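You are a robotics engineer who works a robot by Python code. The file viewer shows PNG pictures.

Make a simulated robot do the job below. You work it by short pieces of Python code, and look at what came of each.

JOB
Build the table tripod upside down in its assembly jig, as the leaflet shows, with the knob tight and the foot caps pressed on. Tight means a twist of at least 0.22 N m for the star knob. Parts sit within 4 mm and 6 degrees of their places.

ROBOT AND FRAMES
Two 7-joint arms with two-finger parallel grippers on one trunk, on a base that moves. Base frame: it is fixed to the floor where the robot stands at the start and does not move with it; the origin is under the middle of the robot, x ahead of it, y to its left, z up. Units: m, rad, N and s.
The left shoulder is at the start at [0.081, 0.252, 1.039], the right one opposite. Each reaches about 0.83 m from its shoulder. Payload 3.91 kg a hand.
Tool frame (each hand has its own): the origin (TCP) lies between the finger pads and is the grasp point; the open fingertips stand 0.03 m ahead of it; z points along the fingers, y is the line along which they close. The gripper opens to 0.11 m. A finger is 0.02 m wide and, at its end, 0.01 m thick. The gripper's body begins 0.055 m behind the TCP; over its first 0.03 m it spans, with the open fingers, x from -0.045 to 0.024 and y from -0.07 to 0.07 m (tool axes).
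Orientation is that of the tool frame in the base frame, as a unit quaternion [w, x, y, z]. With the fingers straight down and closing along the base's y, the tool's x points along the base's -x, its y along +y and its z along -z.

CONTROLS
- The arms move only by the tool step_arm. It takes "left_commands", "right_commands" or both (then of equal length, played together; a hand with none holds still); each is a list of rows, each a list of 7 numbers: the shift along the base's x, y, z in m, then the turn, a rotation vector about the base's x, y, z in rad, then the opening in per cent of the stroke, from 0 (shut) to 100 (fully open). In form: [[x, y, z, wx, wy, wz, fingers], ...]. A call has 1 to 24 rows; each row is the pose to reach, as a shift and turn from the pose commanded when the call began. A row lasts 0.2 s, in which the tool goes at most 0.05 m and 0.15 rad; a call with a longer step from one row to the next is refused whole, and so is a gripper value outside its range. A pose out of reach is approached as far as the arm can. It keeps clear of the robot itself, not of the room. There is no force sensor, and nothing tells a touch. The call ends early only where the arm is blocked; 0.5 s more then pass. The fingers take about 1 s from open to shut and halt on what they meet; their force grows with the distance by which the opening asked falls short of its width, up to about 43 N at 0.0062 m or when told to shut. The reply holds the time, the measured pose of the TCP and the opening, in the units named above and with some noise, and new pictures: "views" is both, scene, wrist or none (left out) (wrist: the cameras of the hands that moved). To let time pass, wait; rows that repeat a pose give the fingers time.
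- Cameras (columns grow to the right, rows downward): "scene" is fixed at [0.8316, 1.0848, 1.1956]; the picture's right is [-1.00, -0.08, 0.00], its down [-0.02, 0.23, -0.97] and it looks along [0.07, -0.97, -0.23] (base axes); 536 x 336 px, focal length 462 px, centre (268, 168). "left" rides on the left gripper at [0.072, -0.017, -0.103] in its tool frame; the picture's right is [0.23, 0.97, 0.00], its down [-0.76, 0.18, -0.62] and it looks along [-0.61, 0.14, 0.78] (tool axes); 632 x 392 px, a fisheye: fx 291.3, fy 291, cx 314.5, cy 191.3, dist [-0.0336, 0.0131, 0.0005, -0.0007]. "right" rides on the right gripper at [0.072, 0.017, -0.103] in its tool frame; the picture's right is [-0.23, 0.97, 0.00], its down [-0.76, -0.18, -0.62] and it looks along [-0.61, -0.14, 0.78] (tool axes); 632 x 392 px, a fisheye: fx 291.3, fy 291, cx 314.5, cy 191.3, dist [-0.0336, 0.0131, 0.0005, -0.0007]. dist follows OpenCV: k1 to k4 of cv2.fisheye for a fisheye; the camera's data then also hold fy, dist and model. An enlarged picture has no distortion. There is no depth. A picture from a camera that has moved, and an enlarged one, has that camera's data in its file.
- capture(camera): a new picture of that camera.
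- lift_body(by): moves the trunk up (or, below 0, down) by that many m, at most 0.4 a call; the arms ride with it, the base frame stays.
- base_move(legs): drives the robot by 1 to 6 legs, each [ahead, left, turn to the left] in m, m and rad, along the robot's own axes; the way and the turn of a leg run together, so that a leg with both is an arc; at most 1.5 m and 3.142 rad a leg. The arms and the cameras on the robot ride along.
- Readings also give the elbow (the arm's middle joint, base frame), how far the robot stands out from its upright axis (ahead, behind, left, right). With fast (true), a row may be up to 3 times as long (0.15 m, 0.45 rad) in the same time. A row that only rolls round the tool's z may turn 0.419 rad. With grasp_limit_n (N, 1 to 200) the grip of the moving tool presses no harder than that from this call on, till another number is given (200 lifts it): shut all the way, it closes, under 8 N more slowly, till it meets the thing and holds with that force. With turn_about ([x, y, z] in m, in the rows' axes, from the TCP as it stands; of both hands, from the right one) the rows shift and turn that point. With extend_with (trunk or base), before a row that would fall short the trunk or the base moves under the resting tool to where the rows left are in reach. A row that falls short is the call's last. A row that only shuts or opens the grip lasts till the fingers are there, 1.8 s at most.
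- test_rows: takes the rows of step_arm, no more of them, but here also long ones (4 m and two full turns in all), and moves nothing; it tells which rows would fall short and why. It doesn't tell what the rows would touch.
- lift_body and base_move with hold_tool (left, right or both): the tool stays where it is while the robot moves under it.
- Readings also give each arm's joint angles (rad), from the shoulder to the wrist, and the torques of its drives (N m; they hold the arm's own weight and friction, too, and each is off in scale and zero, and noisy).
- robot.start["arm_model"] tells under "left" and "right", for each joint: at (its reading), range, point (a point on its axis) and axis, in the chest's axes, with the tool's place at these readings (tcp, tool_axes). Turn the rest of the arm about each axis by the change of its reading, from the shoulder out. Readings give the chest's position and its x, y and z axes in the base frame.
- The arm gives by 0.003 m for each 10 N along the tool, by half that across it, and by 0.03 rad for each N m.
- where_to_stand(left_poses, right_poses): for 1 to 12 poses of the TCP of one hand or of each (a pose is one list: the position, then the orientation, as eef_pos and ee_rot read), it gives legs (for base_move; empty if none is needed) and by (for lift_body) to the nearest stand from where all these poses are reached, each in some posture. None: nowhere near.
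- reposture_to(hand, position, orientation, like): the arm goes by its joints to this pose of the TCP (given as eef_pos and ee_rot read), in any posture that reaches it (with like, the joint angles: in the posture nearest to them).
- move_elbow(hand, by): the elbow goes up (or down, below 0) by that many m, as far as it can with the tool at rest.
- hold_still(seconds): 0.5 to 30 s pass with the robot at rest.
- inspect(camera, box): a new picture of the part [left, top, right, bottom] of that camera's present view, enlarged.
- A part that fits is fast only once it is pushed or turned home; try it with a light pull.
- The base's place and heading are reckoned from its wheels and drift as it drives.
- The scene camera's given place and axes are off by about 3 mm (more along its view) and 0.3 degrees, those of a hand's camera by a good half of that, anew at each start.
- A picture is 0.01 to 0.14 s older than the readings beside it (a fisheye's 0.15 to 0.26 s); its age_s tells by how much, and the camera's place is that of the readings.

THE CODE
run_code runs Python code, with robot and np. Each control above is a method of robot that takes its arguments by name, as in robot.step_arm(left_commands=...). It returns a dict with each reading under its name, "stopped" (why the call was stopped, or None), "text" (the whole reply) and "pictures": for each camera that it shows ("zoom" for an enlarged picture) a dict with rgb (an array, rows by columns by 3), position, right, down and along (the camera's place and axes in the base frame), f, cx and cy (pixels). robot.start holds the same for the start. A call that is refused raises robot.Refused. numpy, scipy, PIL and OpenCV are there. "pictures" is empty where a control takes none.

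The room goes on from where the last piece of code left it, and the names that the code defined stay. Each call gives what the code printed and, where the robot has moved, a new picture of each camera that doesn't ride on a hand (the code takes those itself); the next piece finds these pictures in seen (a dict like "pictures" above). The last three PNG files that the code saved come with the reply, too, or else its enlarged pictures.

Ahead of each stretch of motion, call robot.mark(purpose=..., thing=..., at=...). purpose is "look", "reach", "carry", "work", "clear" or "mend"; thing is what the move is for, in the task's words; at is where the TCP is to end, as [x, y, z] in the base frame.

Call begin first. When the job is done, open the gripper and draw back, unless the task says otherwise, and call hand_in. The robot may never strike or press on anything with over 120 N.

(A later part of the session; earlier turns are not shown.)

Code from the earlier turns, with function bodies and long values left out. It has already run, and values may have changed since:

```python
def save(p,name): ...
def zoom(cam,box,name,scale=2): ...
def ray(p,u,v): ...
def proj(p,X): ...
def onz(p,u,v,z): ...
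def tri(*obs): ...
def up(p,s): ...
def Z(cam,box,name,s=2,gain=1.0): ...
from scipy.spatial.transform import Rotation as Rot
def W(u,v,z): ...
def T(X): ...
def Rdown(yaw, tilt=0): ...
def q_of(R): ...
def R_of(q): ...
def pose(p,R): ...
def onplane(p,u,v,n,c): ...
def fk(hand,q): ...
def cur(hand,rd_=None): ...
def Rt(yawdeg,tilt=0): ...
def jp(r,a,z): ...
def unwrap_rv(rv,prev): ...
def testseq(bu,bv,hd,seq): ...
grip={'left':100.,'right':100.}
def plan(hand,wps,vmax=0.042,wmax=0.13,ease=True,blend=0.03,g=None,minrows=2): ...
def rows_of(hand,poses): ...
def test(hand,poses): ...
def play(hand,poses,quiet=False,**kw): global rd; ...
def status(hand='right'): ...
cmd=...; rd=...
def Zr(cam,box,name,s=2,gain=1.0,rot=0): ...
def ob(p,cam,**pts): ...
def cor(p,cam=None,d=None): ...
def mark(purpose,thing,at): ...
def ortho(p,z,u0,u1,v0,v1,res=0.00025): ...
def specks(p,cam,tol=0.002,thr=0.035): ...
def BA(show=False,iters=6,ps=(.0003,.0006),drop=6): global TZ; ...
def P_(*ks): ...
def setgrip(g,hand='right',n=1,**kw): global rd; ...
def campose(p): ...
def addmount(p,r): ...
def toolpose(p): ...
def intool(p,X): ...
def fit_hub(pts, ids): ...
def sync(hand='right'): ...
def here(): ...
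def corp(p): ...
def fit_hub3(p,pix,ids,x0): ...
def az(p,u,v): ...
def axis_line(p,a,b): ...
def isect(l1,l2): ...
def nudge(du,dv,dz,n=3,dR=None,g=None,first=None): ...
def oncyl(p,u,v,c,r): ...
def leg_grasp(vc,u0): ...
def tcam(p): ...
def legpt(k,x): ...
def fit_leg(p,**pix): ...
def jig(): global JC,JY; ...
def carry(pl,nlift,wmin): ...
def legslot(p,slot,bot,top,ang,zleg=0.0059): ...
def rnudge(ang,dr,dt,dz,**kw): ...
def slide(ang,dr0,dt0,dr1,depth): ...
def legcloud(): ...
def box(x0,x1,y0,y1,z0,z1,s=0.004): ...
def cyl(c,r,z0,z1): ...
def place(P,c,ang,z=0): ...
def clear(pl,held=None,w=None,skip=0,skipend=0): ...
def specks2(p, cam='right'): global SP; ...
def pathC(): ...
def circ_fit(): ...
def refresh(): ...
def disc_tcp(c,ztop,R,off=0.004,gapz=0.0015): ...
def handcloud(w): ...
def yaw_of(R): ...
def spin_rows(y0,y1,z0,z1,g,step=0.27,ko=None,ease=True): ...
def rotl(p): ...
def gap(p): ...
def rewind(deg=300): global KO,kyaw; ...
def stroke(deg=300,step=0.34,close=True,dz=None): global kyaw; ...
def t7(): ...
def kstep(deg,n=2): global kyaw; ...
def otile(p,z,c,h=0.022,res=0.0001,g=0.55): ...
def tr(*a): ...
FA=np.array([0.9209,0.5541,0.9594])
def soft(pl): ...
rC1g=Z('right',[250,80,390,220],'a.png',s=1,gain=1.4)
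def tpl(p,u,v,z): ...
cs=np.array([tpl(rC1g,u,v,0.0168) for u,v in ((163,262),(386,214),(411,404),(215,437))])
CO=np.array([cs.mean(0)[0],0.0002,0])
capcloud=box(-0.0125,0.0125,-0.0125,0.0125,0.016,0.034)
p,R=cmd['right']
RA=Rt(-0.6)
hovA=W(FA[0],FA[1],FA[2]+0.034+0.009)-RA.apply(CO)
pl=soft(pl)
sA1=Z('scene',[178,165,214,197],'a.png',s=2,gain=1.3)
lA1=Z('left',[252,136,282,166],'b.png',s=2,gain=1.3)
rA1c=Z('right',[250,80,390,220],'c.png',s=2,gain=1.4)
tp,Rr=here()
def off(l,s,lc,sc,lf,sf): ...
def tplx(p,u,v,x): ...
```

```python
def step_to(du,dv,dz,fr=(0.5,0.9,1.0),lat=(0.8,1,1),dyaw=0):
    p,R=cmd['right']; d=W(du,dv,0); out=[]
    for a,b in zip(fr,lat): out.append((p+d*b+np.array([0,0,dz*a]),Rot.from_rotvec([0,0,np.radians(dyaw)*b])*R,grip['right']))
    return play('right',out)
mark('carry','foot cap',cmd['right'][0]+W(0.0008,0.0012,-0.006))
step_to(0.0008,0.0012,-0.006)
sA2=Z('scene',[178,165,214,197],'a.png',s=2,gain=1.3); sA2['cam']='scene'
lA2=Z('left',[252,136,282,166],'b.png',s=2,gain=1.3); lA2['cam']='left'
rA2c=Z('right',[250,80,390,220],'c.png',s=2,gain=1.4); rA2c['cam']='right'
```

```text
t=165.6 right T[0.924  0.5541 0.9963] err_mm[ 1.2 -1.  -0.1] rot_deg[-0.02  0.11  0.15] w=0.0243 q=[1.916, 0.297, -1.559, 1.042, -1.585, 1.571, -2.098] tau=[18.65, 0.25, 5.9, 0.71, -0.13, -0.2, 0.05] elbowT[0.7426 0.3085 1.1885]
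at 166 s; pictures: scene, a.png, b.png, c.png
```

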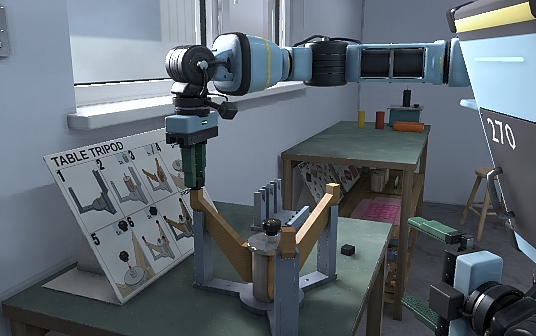

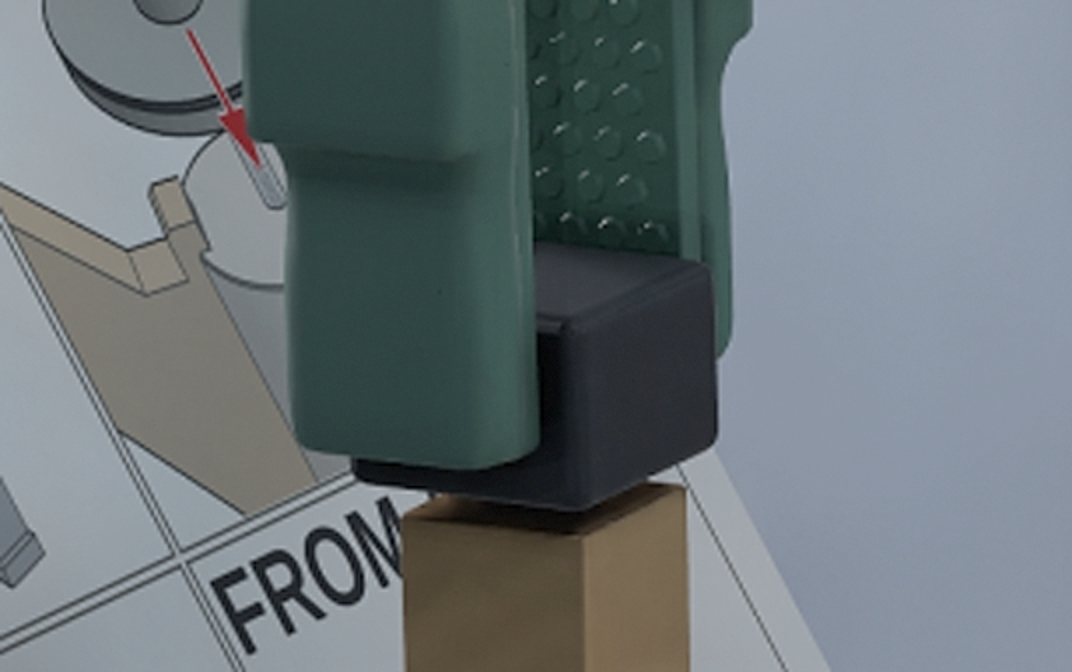

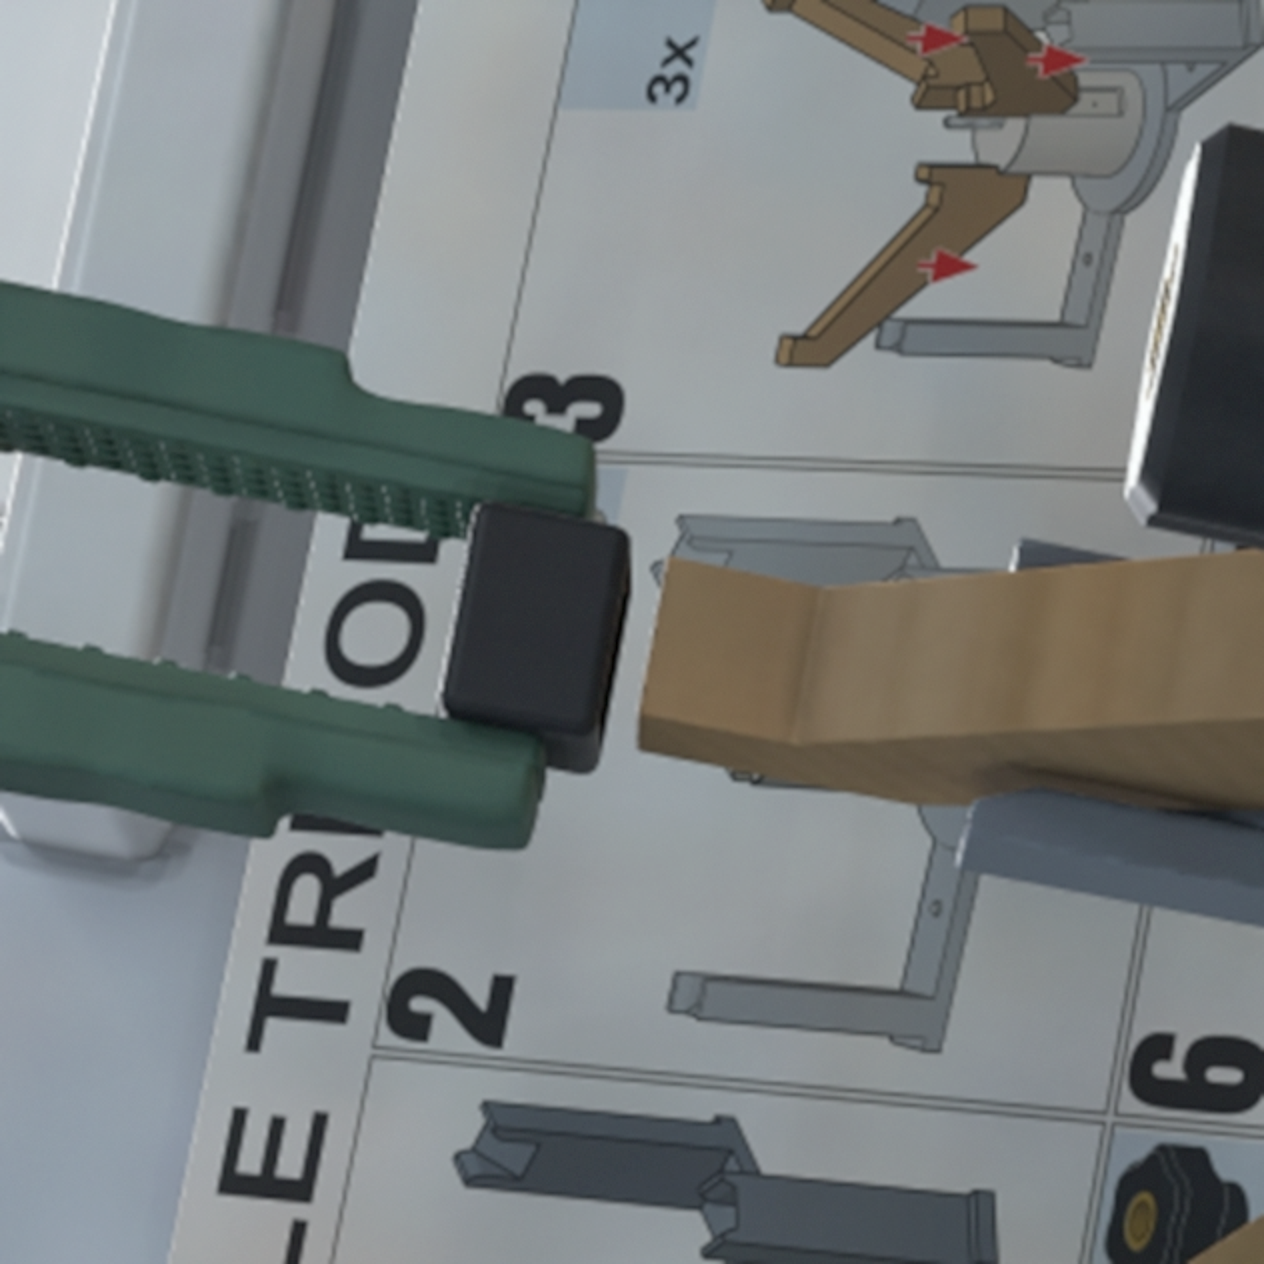

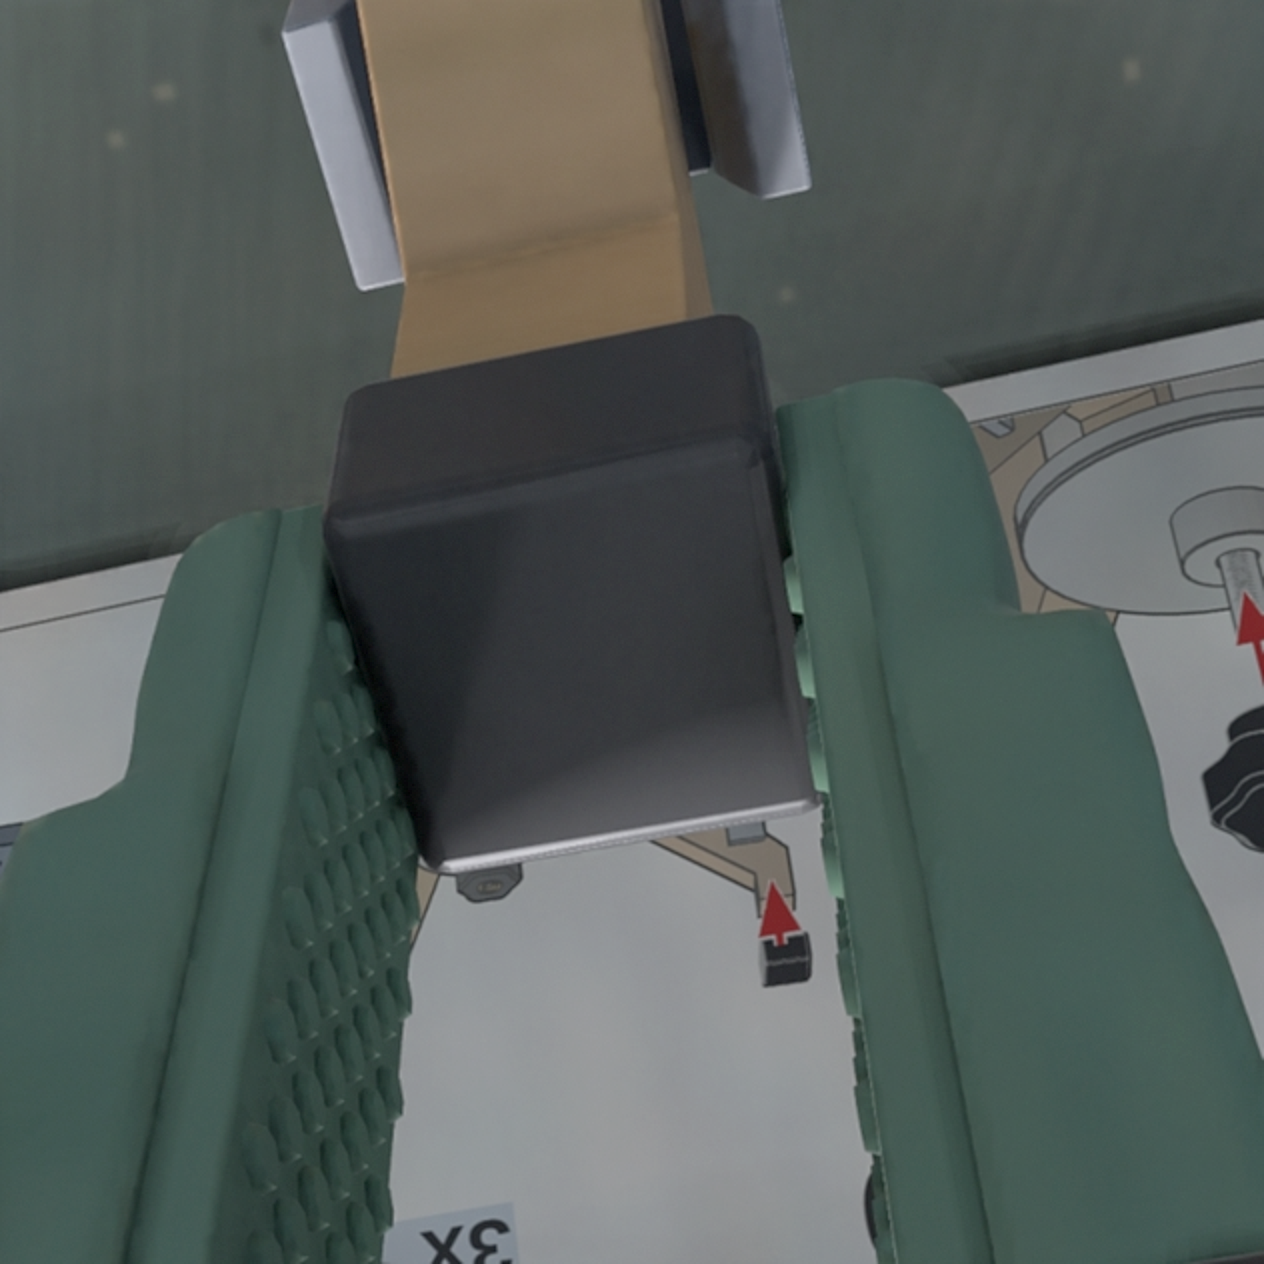

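```python
d,k,f=off(lA2,sA2,((605,522),(570,771)),((352,470),(718,430)),((690,562),(660,753)),((404,530),(686,500)))
print('foot',[tplx(rA2c,u,v,0.0011+0.0094) for u,v in ((392,374),(686,318),(405,277),(679,218))])
```

```text
cap [0.9213 0.5545] [0.0144 0.0163] foot [0.9209 0.5539] [0.0111 0.0126] shift mm [-0.4223 -0.6199]
foot [array([ 0.0105, -0.0099,  0.0413]), array([0.0105, 0.0087, 0.0399]), array([ 0.0105, -0.0101,  0.057 ]), array([0.0105, 0.0088, 0.0565])]
at 166 s; pictures: none, as the robot has not moved
```

```python
mark('carry','foot cap',cmd['right'][0]+W(-0.0004,-0.0007,-0.007))
step_to(-0.0004,-0.0007,-0.007,fr=(0.2,0.55,0.9,1.0),lat=(1,1,1,1))
sA3=Z('scene',[178,170,214,202],'a.png',s=2,gain=1.3); sA3['cam']='scene'
lA3=Z('left',[252,136,282,166],'b.png',s=1,gain=1.3); lA3['cam']='left'
rA3c=Z('right',[250,80,390,220],'c.png',s=1,gain=1.4); rA3c['cam']='right'
```

```text
t=166.6 right T[0.9238 0.5534 0.9888] err_mm[ 1.4 -1.  -0.6] rot_deg[-0.16  0.32  0.15] w=0.0243 q=[1.906, 0.295, -1.564, 1.038, -1.588, 1.562, -2.1] tau=[19.14, -0.69, 5.18, 0.55, -0.15, -0.54, 0.1] elbowT[0.7408 0.3068 1.1829]
at 167 s; pictures: scene, a.png, b.png, c.png
```

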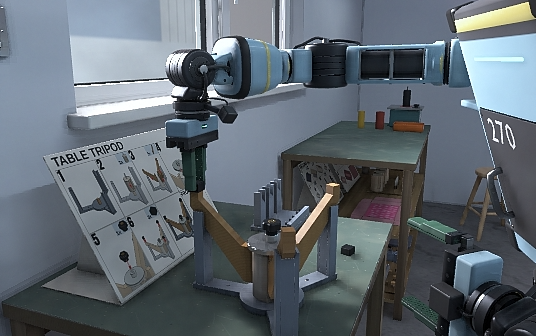

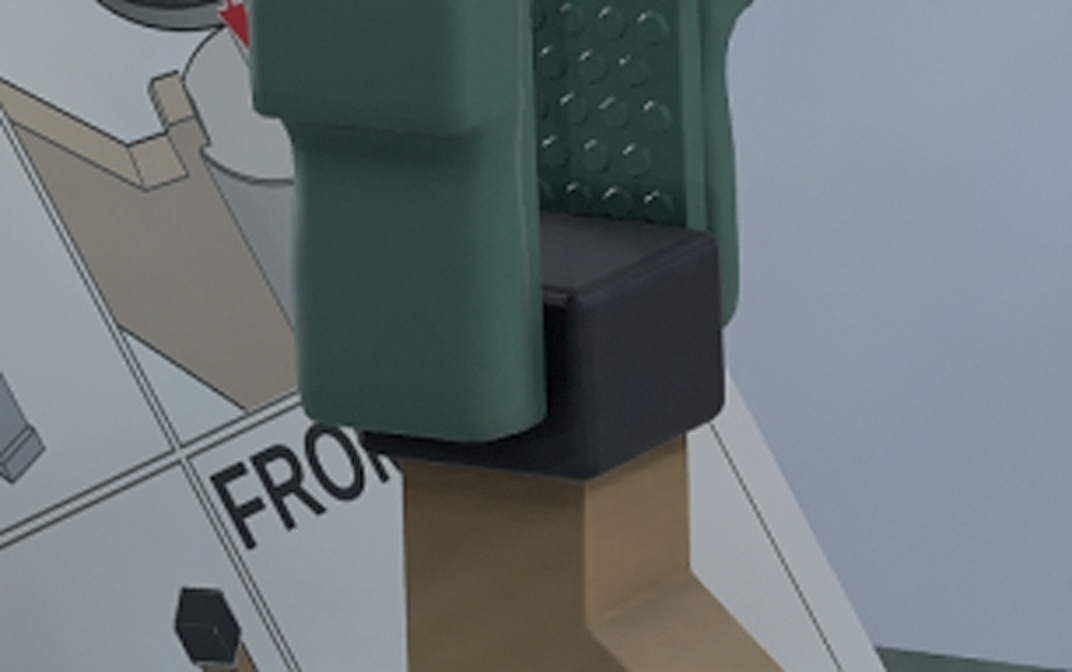

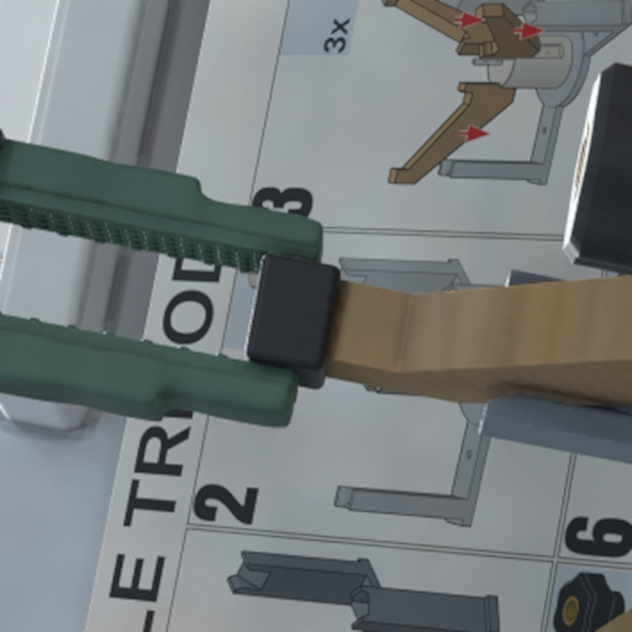

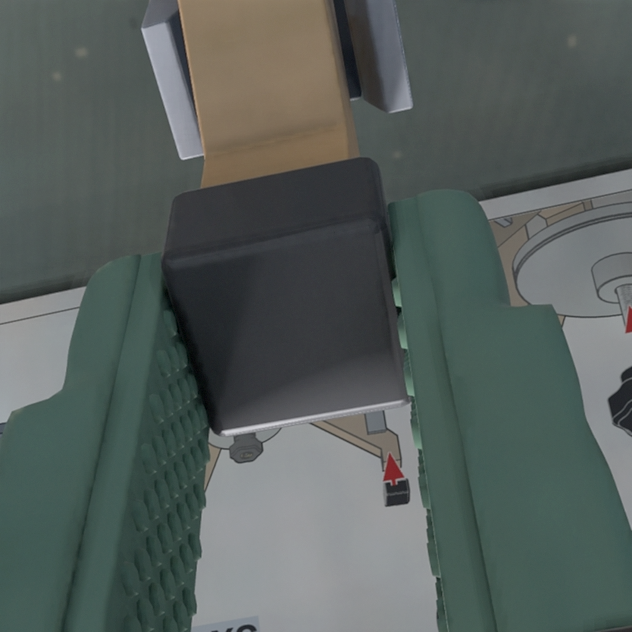

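```python
mark('work','foot cap',cmd['right'][0]+W(0,0,-0.013))
step_to(0,0,-0.013,fr=(0.3,0.6,0.85,1.0),lat=(1,1,1,1))
sA4=Z('scene',[178,170,214,202],'a.png',s=2,gain=1.3); sA4['cam']='scene'
lA4=Z('left',[252,136,282,166],'b.png',s=1,gain=1.3); lA4['cam']='left'
rA4c=Z('right',[250,80,390,220],'c.png',s=1,gain=1.4); rA4c['cam']='right'
```

```text
t=167.5 right T[0.9236 0.5524 0.9808] err_mm[ 1.1 -2.   4.4] rot_deg[0.   0.   0.15] w=0.0243 q=[1.894, 0.298, -1.567, 1.044, -1.599, 1.545, -2.096] tau=[14.53, -1.28, 3.63, 0.38, -0.05, -0.6, 0.03] elbowT[0.7423 0.3028 1.178 ]
at 168 s; pictures: scene, a.png, b.png, c.png
```

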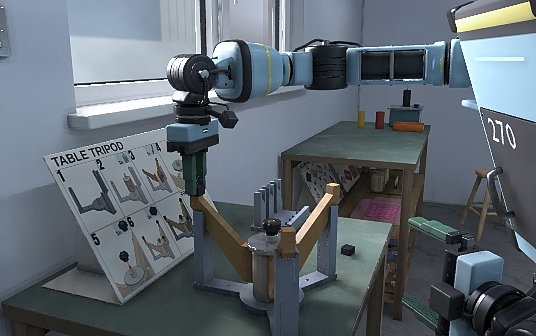

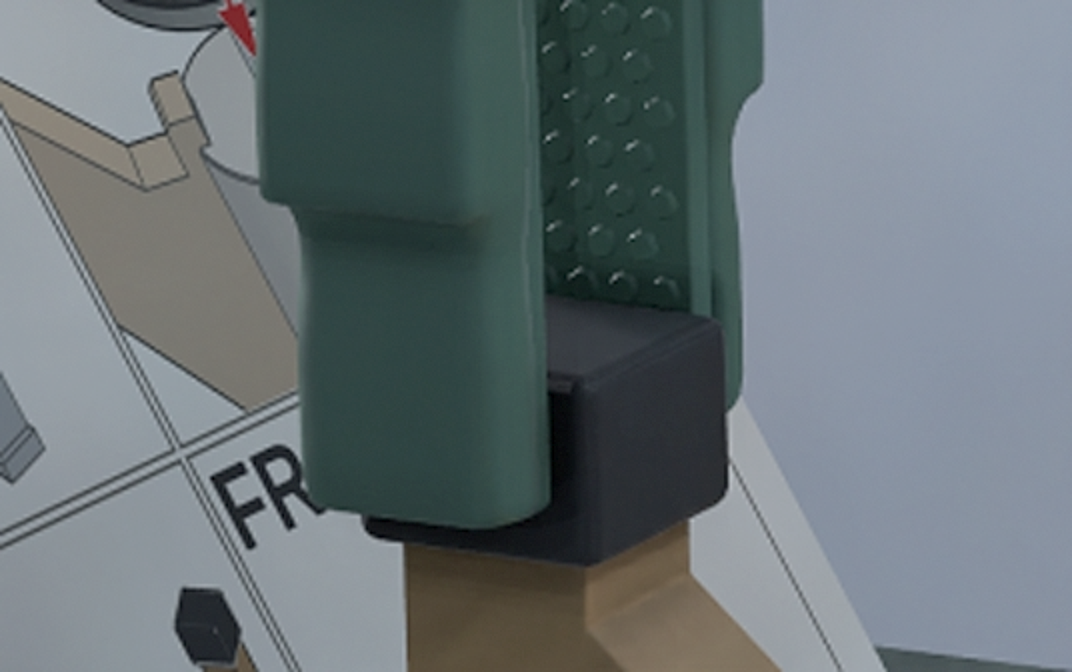

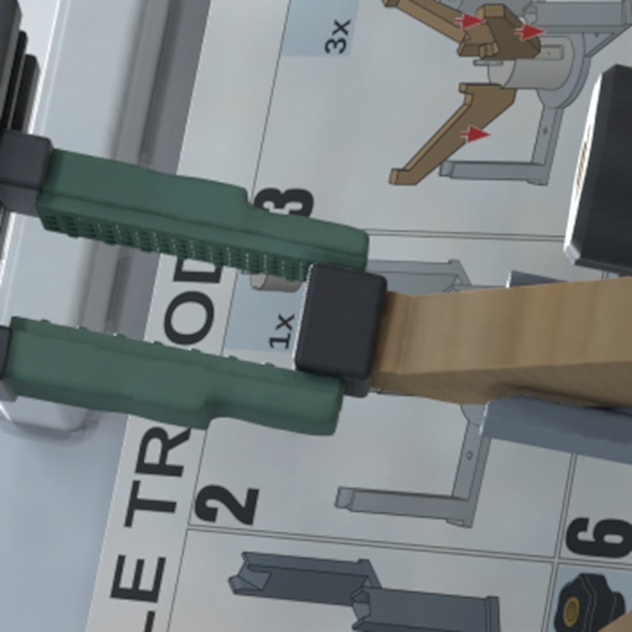

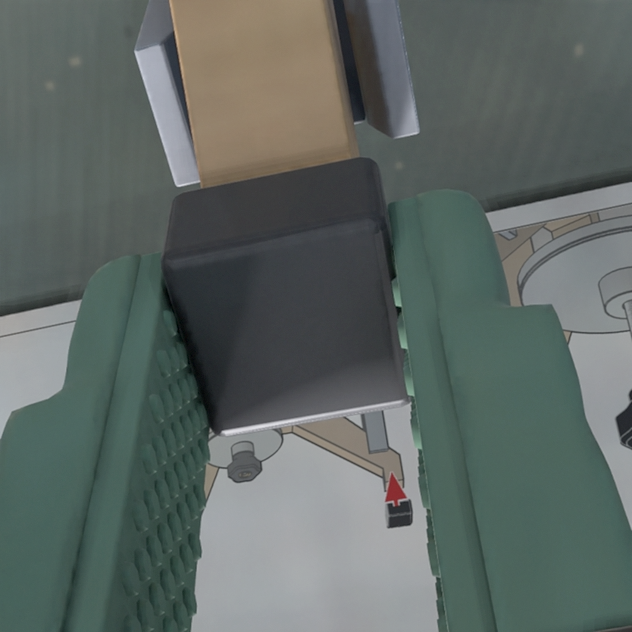

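```python
mark('work','foot cap',cmd['right'][0]+W(0,0,-0.005))
step_to(0,0,-0.005,fr=(0.4,0.8,1.0),lat=(1,1,1))
sA5=Z('scene',[178,170,214,202],'a.png',s=2,gain=1.3); sA5['cam']='scene'
lA5=Z('left',[252,136,282,166],'b.png',s=1,gain=1.3); lA5['cam']='left'
rA5c=Z('right',[250,80,390,220],'c.png',s=1,gain=1.4); rA5c['cam']='right'
```

```text
t=168.2 right T[0.9238 0.5538 0.9811] err_mm[ 1.3 -0.6  9.7] rot_deg[-0.02  0.11  0.04] w=0.0243 q=[1.892, 0.293, -1.567, 1.037, -1.599, 1.545, -2.1] tau=[10.89, -1.63, 1.92, 0.61, 0.15, -1.03, 0.07] elbowT[0.7432 0.3059 1.1748]
at 168 s; pictures: scene, a.png, b.png, c.png
```

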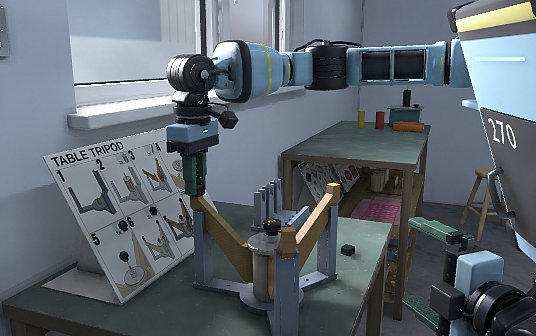

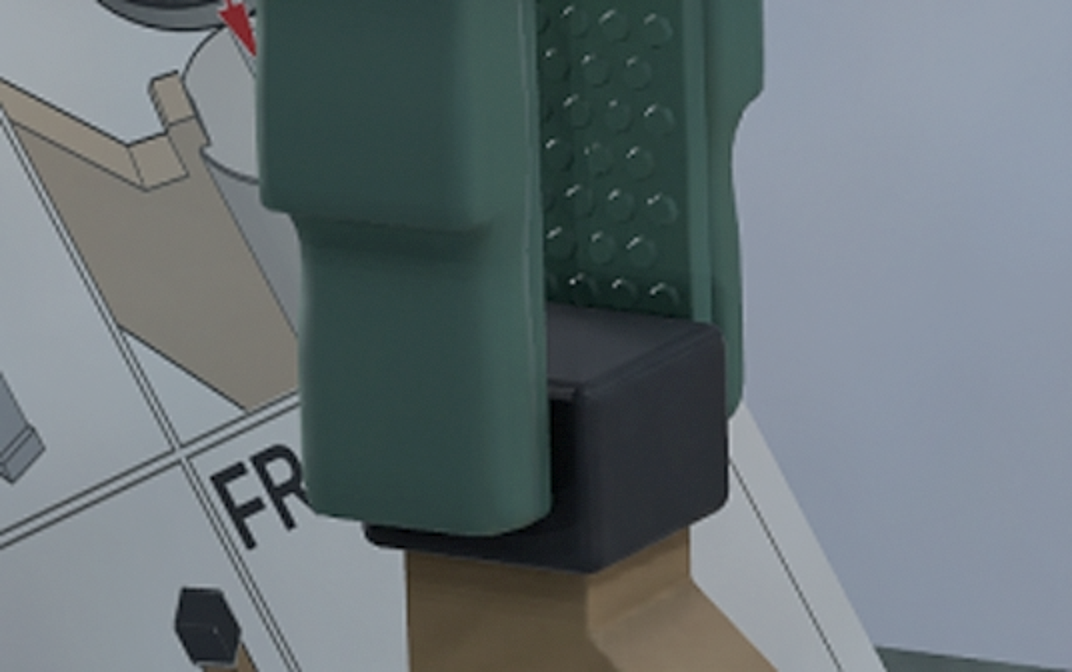

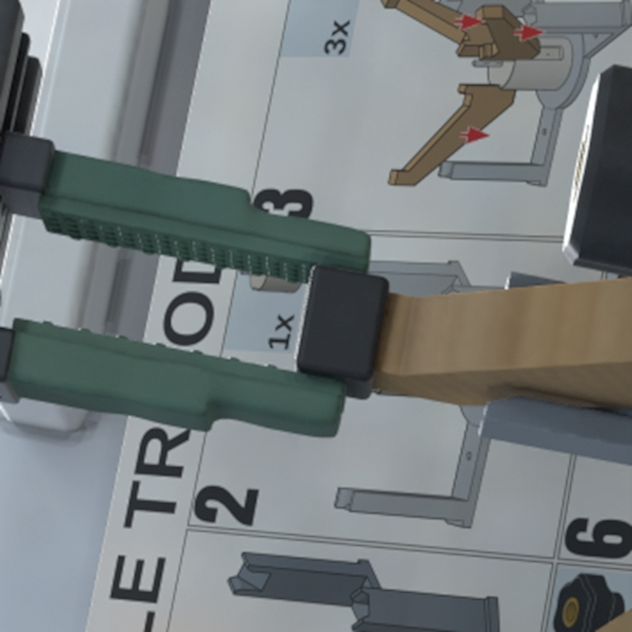

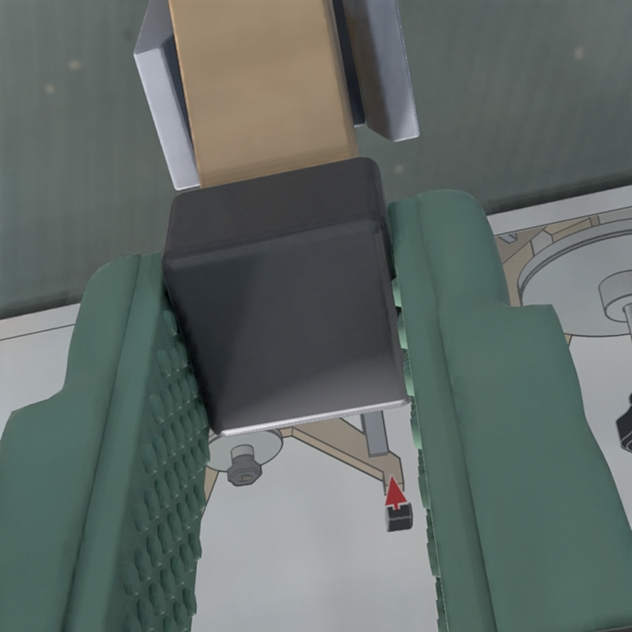

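```python
mark('work','foot cap',cmd['right'][0]+W(0,0,-0.005))
step_to(0,0,-0.005,fr=(0.4,0.8,1.0),lat=(1,1,1))
sA6=Z('scene',[178,170,214,202],'a.png',s=2,gain=1.3); sA6['cam']='scene'
Z('scene',[160,205,200,245],'b.png',s=2,gain=1.5)
rA6c=Z('right',[250,80,390,220],'c.png',s=1,gain=1.4); rA6c['cam']='right'
```

```text
t=168.9 right T[0.9237 0.5539 0.9809] err_mm[ 1.3 -0.5 14.5] rot_deg[0.11 0.02 0.04] w=0.0243 q=[1.89, 0.293, -1.566, 1.033, -1.6, 1.543, -2.101] tau=[6.62, -1.56, 0.07, 0.75, 0.02, -1.11, 0.02] elbowT[0.7396 0.3069 1.1809]
at 169 s; pictures: scene, a.png, b.png, c.png
```

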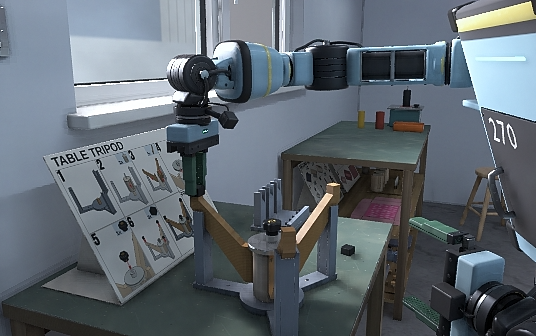

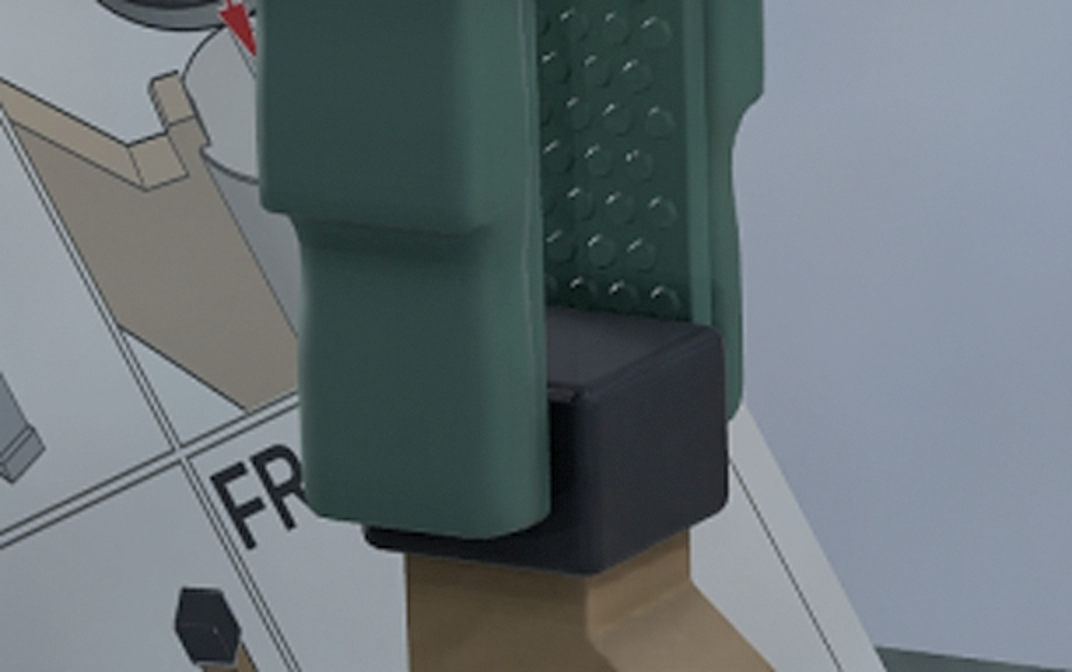

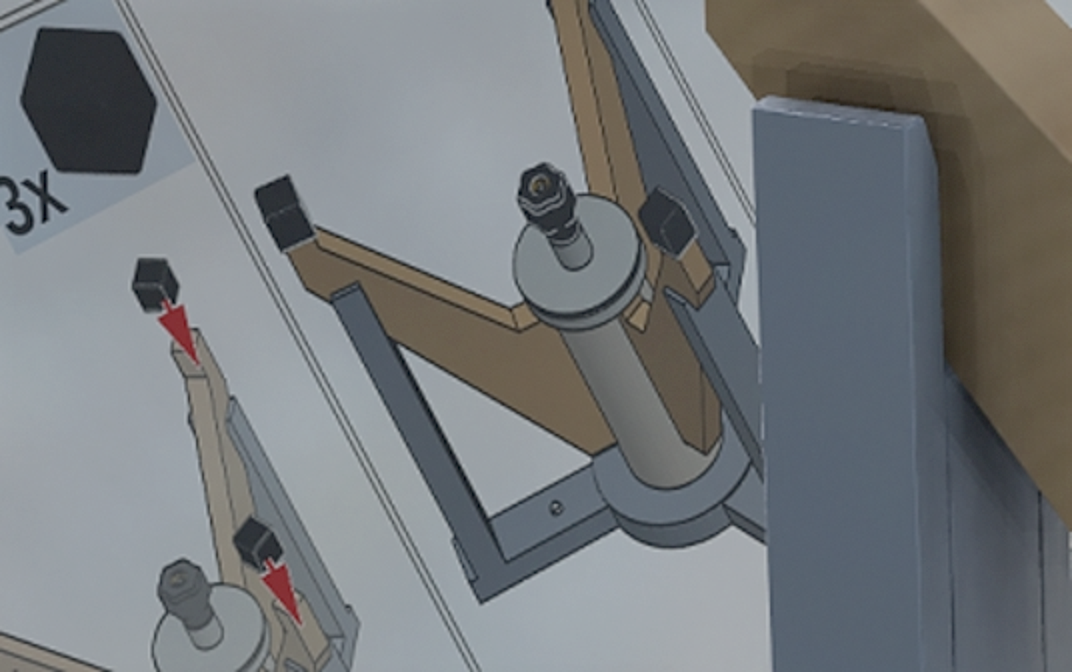

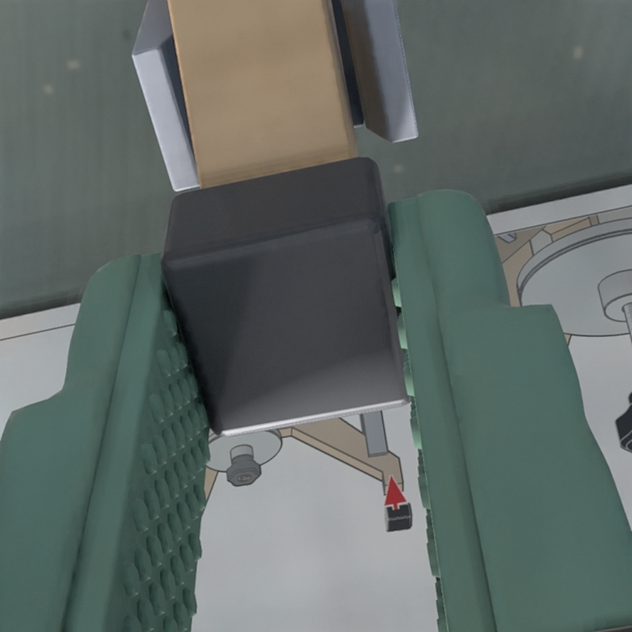

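```python
AM=robot.start['arm_model']['right']; print({k:(v if not isinstance(v,list) or len(v)<5 else v[0]) for k,v in AM.items()} if isinstance(AM,dict) else AM[0])
def jac(r=None):
    r=rd if r is None else r
    J_=AM['joints'] if 'joints' in AM else None
    q=r['right_joint angles']; P=[np.array(j['point'],float) for j in J_]; A=[np.array(j['axis'],float) for j in J_]; t=np.array(AM['tcp'],float)
    for i in range(7):
        Ri=Rot.from_rotvec(A[i]/np.linalg.norm(A[i])*(q[i]-J_[i]['at']))
        for k in range(i+1,7): P[k]=P[i]+Ri.apply(P[k]-P[i]); A[k]=Ri.apply(A[k])
        t=P[i]+Ri.apply(t-P[i])
    C=np.array(r['chest axes']).T; c0=np.array(r['chest position'])
    return np.array([C@np.cross(A[i],t-P[i]) for i in range(7)]), c0+C@t
Jv,t_=jac(); print(Jv.round(3),t_,rd['right_eef_pos'])
tfree=np.mean([[18.52, -0.45, 5.79, 0.72, -0.08, -0.13, 0.04],[18.65, 0.25, 5.9, 0.71, -0.13, -0.2, 0.05]],0)
for tt in ([14.53, -1.28, 3.63, 0.38, -0.05, -0.6, 0.03],[10.89, -1.63, 1.92, 0.61, 0.15, -1.03, 0.07],rd['right_joint torques']):
    print(T(np.linalg.lstsq(Jv,np.array(tt)-tfree,rcond=None)[0]).round(1))
```

```text
{'at': 2.13314, 'range': [-1.15192, 2.96706], 'point': [0.02, -0.182, 0.0], 'axis': [0.0, -1.0, 0.0], 'slides': False, 'tcp': [0.3119, -0.1587, 0.1412], 'tool_axes': [[-0.8326, -0.0002, -0.5538], [-0.0001, 1.0, -0.0001], [0.5538, 0.0, -0.8326]]}
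Traceback (most recent call last):
  File "code122", line 12, in <module>
    Jv,t_=jac(); print(Jv.round(3),t_,rd['right_eef_pos'])
          ~~~^^
  File "code122", line 5, in jac
    q=r['right_joint angles']; P=[np.array(j['point'],float) for j in J_]; A=[np.array(j['axis'],float) for j in J_]; t=np.array(AM['tcp'],float)
                                                                      ^^
TypeError: 'NoneType' object is not iterable
at 169 s; pictures: none, as the robot has not moved
```

```python
print(type(AM),len(AM)); print([list(j) for j in AM][:2], AM[-1])
def jac(r=None):
    r=rd if r is None else r
    J_=[j for j in AM if 'axis' in j]
    q=r['right_joint angles']; P=[np.array(j['point'],float) for j in J_]; A=[np.array(j['axis'],float) for j in J_]; t=np.array([j for j in AM if 'tcp' in j][-1]['tcp'],float)
    for i in range(7):
        Ri=Rot.from_rotvec(A[i]/np.linalg.norm(A[i])*(q[i]-J_[i]['at']))
        for k in range(i+1,7): P[k]=P[i]+Ri.apply(P[k]-P[i]); A[k]=Ri.apply(A[k])
        t=P[i]+Ri.apply(t-P[i])
    C=np.array(r['chest axes']).T; c0=np.array(r['chest position'])
    return np.array([C@np.cross(A[i],t-P[i]) for i in range(7)]), c0+C@t
Jv,t_=jac(); print(Jv.round(3),t_,rd['right_eef_pos'])
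tfree=np.mean([[18.52, -0.45, 5.79, 0.72, -0.08, -0.13, 0.04],[18.65, 0.25, 5.9, 0.71, -0.13, -0.2, 0.05]],0)
def force(tfree,tt=None): 
    tt=rd['right_joint torques'] if tt is None else tt
    return T(np.linalg.lstsq(jac()[0],np.array(tt)-np.array(tfree),rcond=None)[0]).round(1)
for tt in ([14.53, -1.28, 3.63, 0.38, -0.05, -0.6, 0.03],[10.89, -1.63, 1.92, 0.61, 0.15, -1.03, 0.07],rd['right_joint torques']): print(force(tfree,tt))
```

```text
<class 'dict'> 7
Traceback (most recent call last):
  File "code123", line 1, in <module>
    print(type(AM),len(AM)); print([list(j) for j in AM][:2], AM[-1])
                                                              ~~^^^^
KeyError: -1
at 169 s; pictures: none, as the robot has not moved
```

```python
def jac(r=None):
    r=rd if r is None else r
    q=r['right_joint angles']; P=[np.array(j,float) for j in AM['point']]; A=[np.array(j,float) for j in AM['axis']]; t=np.array(AM['tcp'],float)
    for i in range(7):
        Ri=Rot.from_rotvec(A[i]/np.linalg.norm(A[i])*(q[i]-AM['at'][i]))
        for k in range(i+1,7): P[k]=P[i]+Ri.apply(P[k]-P[i]); A[k]=Ri.apply(A[k])
        t=P[i]+Ri.apply(t-P[i])
    C=np.array(r['chest axes']).T; c0=np.array(r['chest position'])
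    return np.array([C@np.cross(A[i],t-P[i]) for i in range(7)]), c0+C@t
Jv,t_=jac(); print(Jv.round(3),t_,rd['right_eef_pos'])
tfree=np.mean([[18.52, -0.45, 5.79, 0.72, -0.08, -0.13, 0.04],[18.65, 0.25, 5.9, 0.71, -0.13, -0.2, 0.05]],0)
def force(tfree,tt=None): 
    tt=rd['right_joint torques'] if tt is None else tt
    return T(np.linalg.lstsq(jac()[0],np.array(tt)-np.array(tfree),rcond=None)[0]).round(1)
for tt in ([14.53, -1.28, 3.63, 0.38, -0.05, -0.6, 0.03],[10.89, -1.63, 1.92, 0.61, 0.15, -1.03, 0.07],rd['right_joint torques']): print(force(tfree,tt))
```

```text
[[ 0.211 -0.     0.574]
 [ 0.117 -0.583 -0.005]
 [ 0.066  0.18   0.279]
 [-0.184  0.255  0.008]
 [-0.128  0.14  -0.   ]
 [-0.141 -0.128 -0.   ]
 [-0.    -0.    -0.   ]] [1.0434 0.2638 0.98  ] [1.0444, 0.2633, 0.9809]
[ 1.9  2.8 -8.4]
[  2.3   3.9 -15.1]
[  2.3   4.1 -22.4]
at 169 s; pictures: none, as the robot has not moved
```

```python
mark('work','foot cap',cmd['right'][0]+W(0,0,0.0186))
step_to(0,0,0.0186,fr=(0.35,0.7,0.92,1.0),lat=(1,1,1,1))
print(force(tfree))
sA7=Z('scene',[178,170,214,202],'a.png',s=2,gain=1.3); sA7['cam']='scene'
rA7c=Z('right',[250,80,390,220],'c.png',s=1,gain=1.4); rA7c['cam']='right'
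```

```text
t=169.9 right T[0.9235 0.554  0.9822] err_mm[ 1.1 -0.4 -2.8] rot_deg[0.   0.   0.26] w=0.0243 q=[1.895, 0.298, -1.566, 1.049, -1.599, 1.548, -2.093] tau=[22.56, 0.17, 7.35, -0.76, -0.42, -0.51, -0.15] elbowT[0.7431 0.3068 1.177 ]
[4.6 1.3 5. ]
at 170 s; pictures: scene, a.png, c.png
```

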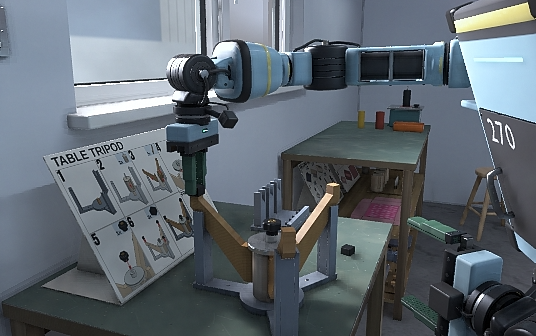

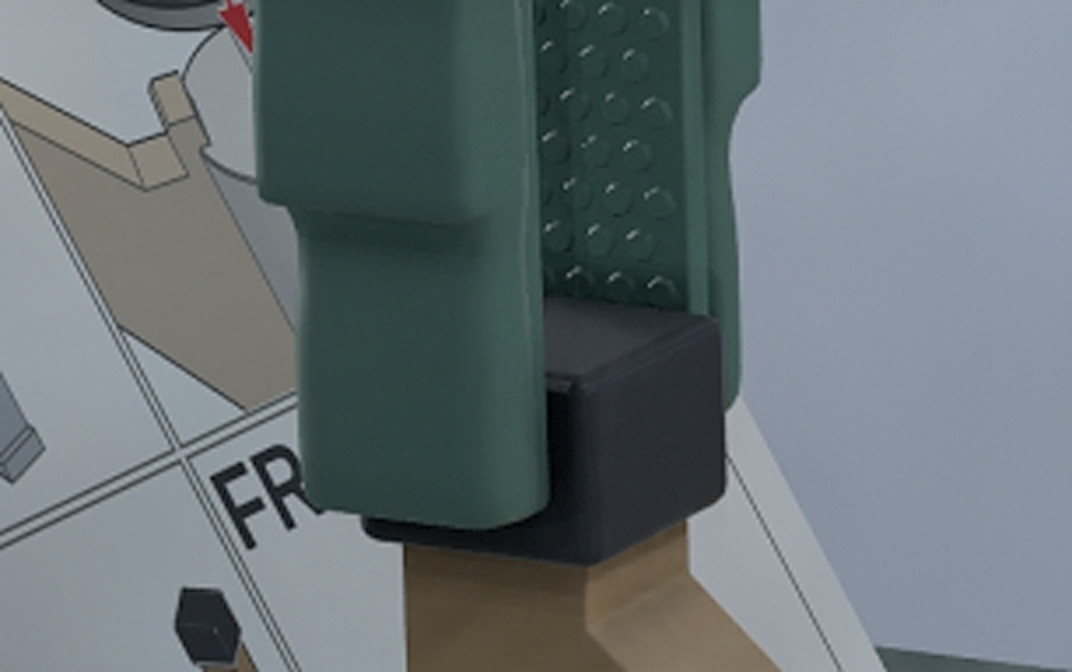

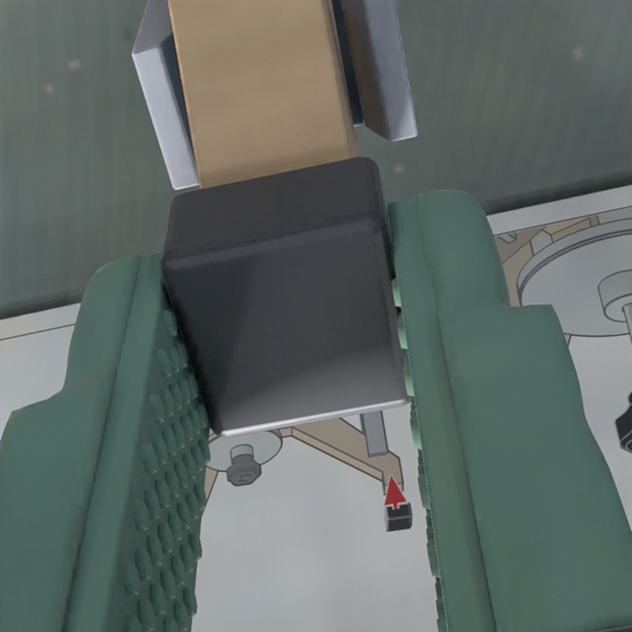

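```python
mark('work','foot cap',cmd['right'][0]+W(0,0,0.0025))
step_to(0,0,0.0025,fr=(0.6,1.0),lat=(1,1))
print(force(tfree))
sA8=Z('scene',[178,170,214,202],'a.png',s=2,gain=1.3); sA8['cam']='scene'
sJ=Z('scene',[180,170,350,336],'b.png',s=2); sJ['cam']='scene'
```

```text
t=170.9 right T[0.923  0.5529 0.9891] err_mm[ 0.6 -1.5  1.6] rot_deg[-0.02  0.11  0.26] w=0.0243 q=[1.904, 0.3, -1.56, 1.047, -1.592, 1.559, -2.094] tau=[19.16, 0.27, 5.52, 0.71, -0.18, 0.13, 0.01] elbowT[0.7367 0.3031 1.1814]
[-0.8 -1.3  1.1]
at 171 s; pictures: scene, a.png, b.png
```

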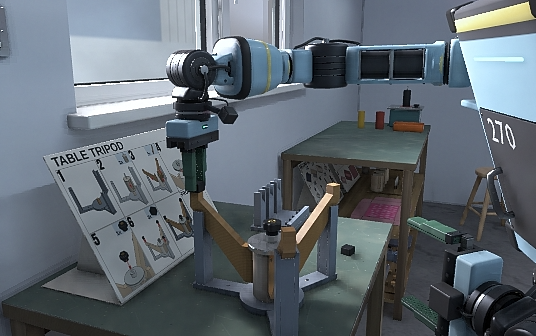

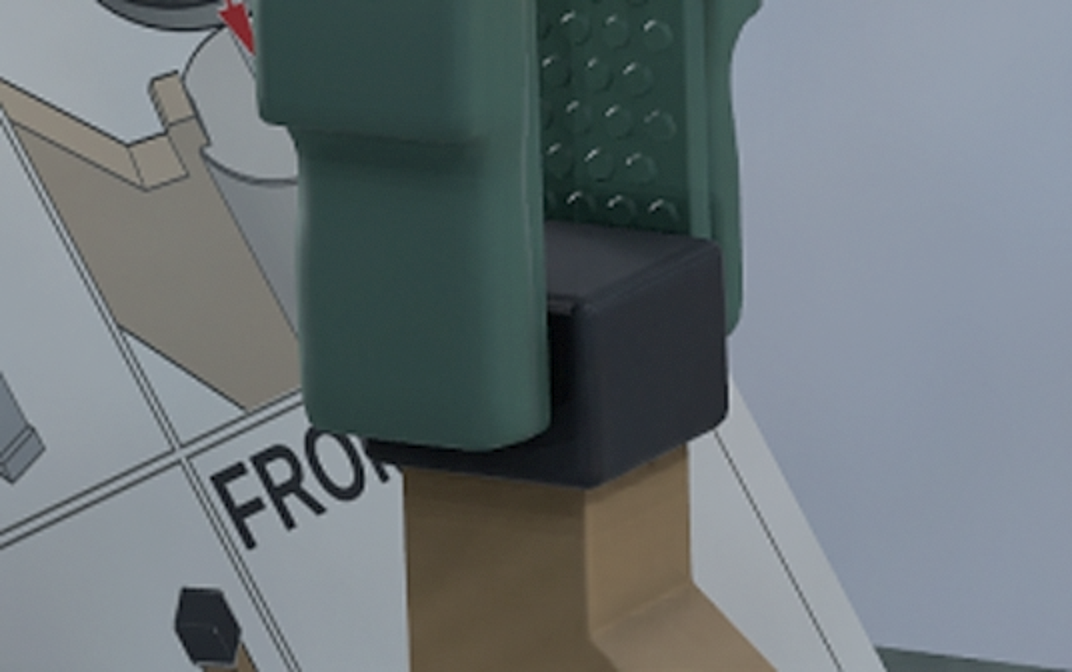

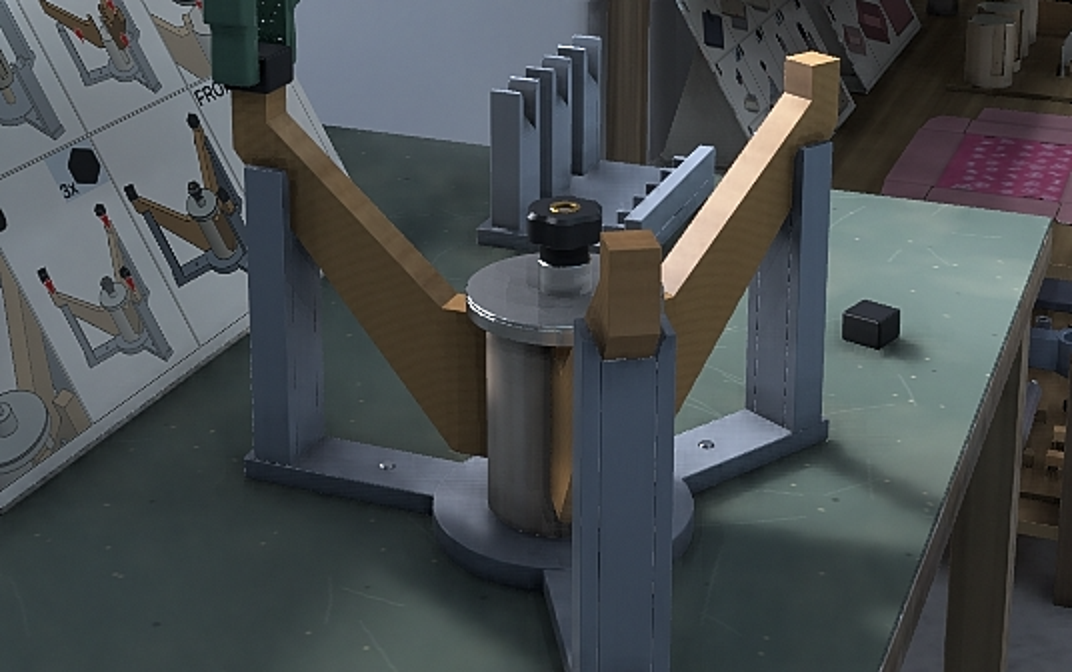

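```python
def edge(p,x,y0,y1):
    a=p['rgb'][y0:y1,x-4:x+5].astype(float).mean(1); return y0+int(np.argmax((a[:,0]-a[:,2])>12))
print([edge(s,640,400,650) for s in (sA3,sA4,sA5,sA6,sA7,sA8)])
z_now=cmd['right'][0][2]
mark('work','foot cap',cmd['right'][0]+W(0,0,-0.009))
step_to(0,0,0.960-z_now,fr=(0.2,0.4,0.6,0.8,0.93,1.0),lat=(1,)*6)
for i in range(4):
    s=Z('scene',[178,170,214,202],'a.png',s=2,gain=1.3); e=edge(s,640,400,650); F=force(tfree); print('edge',e,'F',F)
    if e>566 or F[2]<-48 or i==3: break
    step_to(0,0,-0.005,fr=(0.55,1.0),lat=(1,1))
sA9=s; sA9['cam']='scene'
rA9c=Z('right',[250,80,390,220],'c.png',s=1,gain=1.4); rA9c['cam']='right'
```

```text
[457, 544, 552, 554, 543, 467]
t=172.3 right T[0.9227 0.5533 0.9801] err_mm[ 0.3 -1.1 20.1] rot_deg[ 0.28 -0.31  0.04] w=0.0243 q=[1.887, 0.297, -1.564, 1.037, -1.606, 1.538, -2.098] tau=[0.53, -2.31, -2.1, 1.3, 0.18, -1.1, 0.09] elbowT[0.742  0.3046 1.178 ]
edge 557 F [  1.    5.1 -32.2]
t=172.9 right T[0.9225 0.5534 0.9799] err_mm[ 0.1 -1.  24.9] rot_deg[ 0.44 -0.63 -0.09] w=0.0242 q=[1.885, 0.297, -1.564, 1.038, -1.609, 1.534, -2.096] tau=[-3.95, -2.29, -3.94, 1.42, 0.28, -1.49, -0.06] elbowT[0.7399 0.3048 1.1795]
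edge 558 F [  1.6   6.  -40.1]
t=173.6 right T[0.9218 0.5521 0.9799] err_mm[-0.6 -2.3 29.9] rot_deg[ 0.49 -0.97 -0.32] w=0.0243 q=[1.885, 0.298, -1.566, 1.042, -1.614, 1.527, -2.091] tau=[-7.29, -2.74, -5.84, 0.86, 0.32, -1.73, -0.14] elbowT[0.7399 0.3048 1.1795]
edge 559 F [  3.7   7.6 -46.9]
t=174.3 right T[0.9229 0.5528 0.975 ] err_mm[ 0.5 -1.5 30. ] rot_deg[ 0.36 -0.88 -0.32] w=0.0241 q=[1.878, 0.297, -1.567, 1.038, -1.616, 1.522, -2.093] tau=[-7.42, -3.05, -5.41, 0.35, 0.45, -1.6, -0.29] elbowT[0.7422 0.3014 1.1766]
edge 559 F [  4.1   8.2 -47.2]
at 174 s; pictures: scene, a.png, c.png
```

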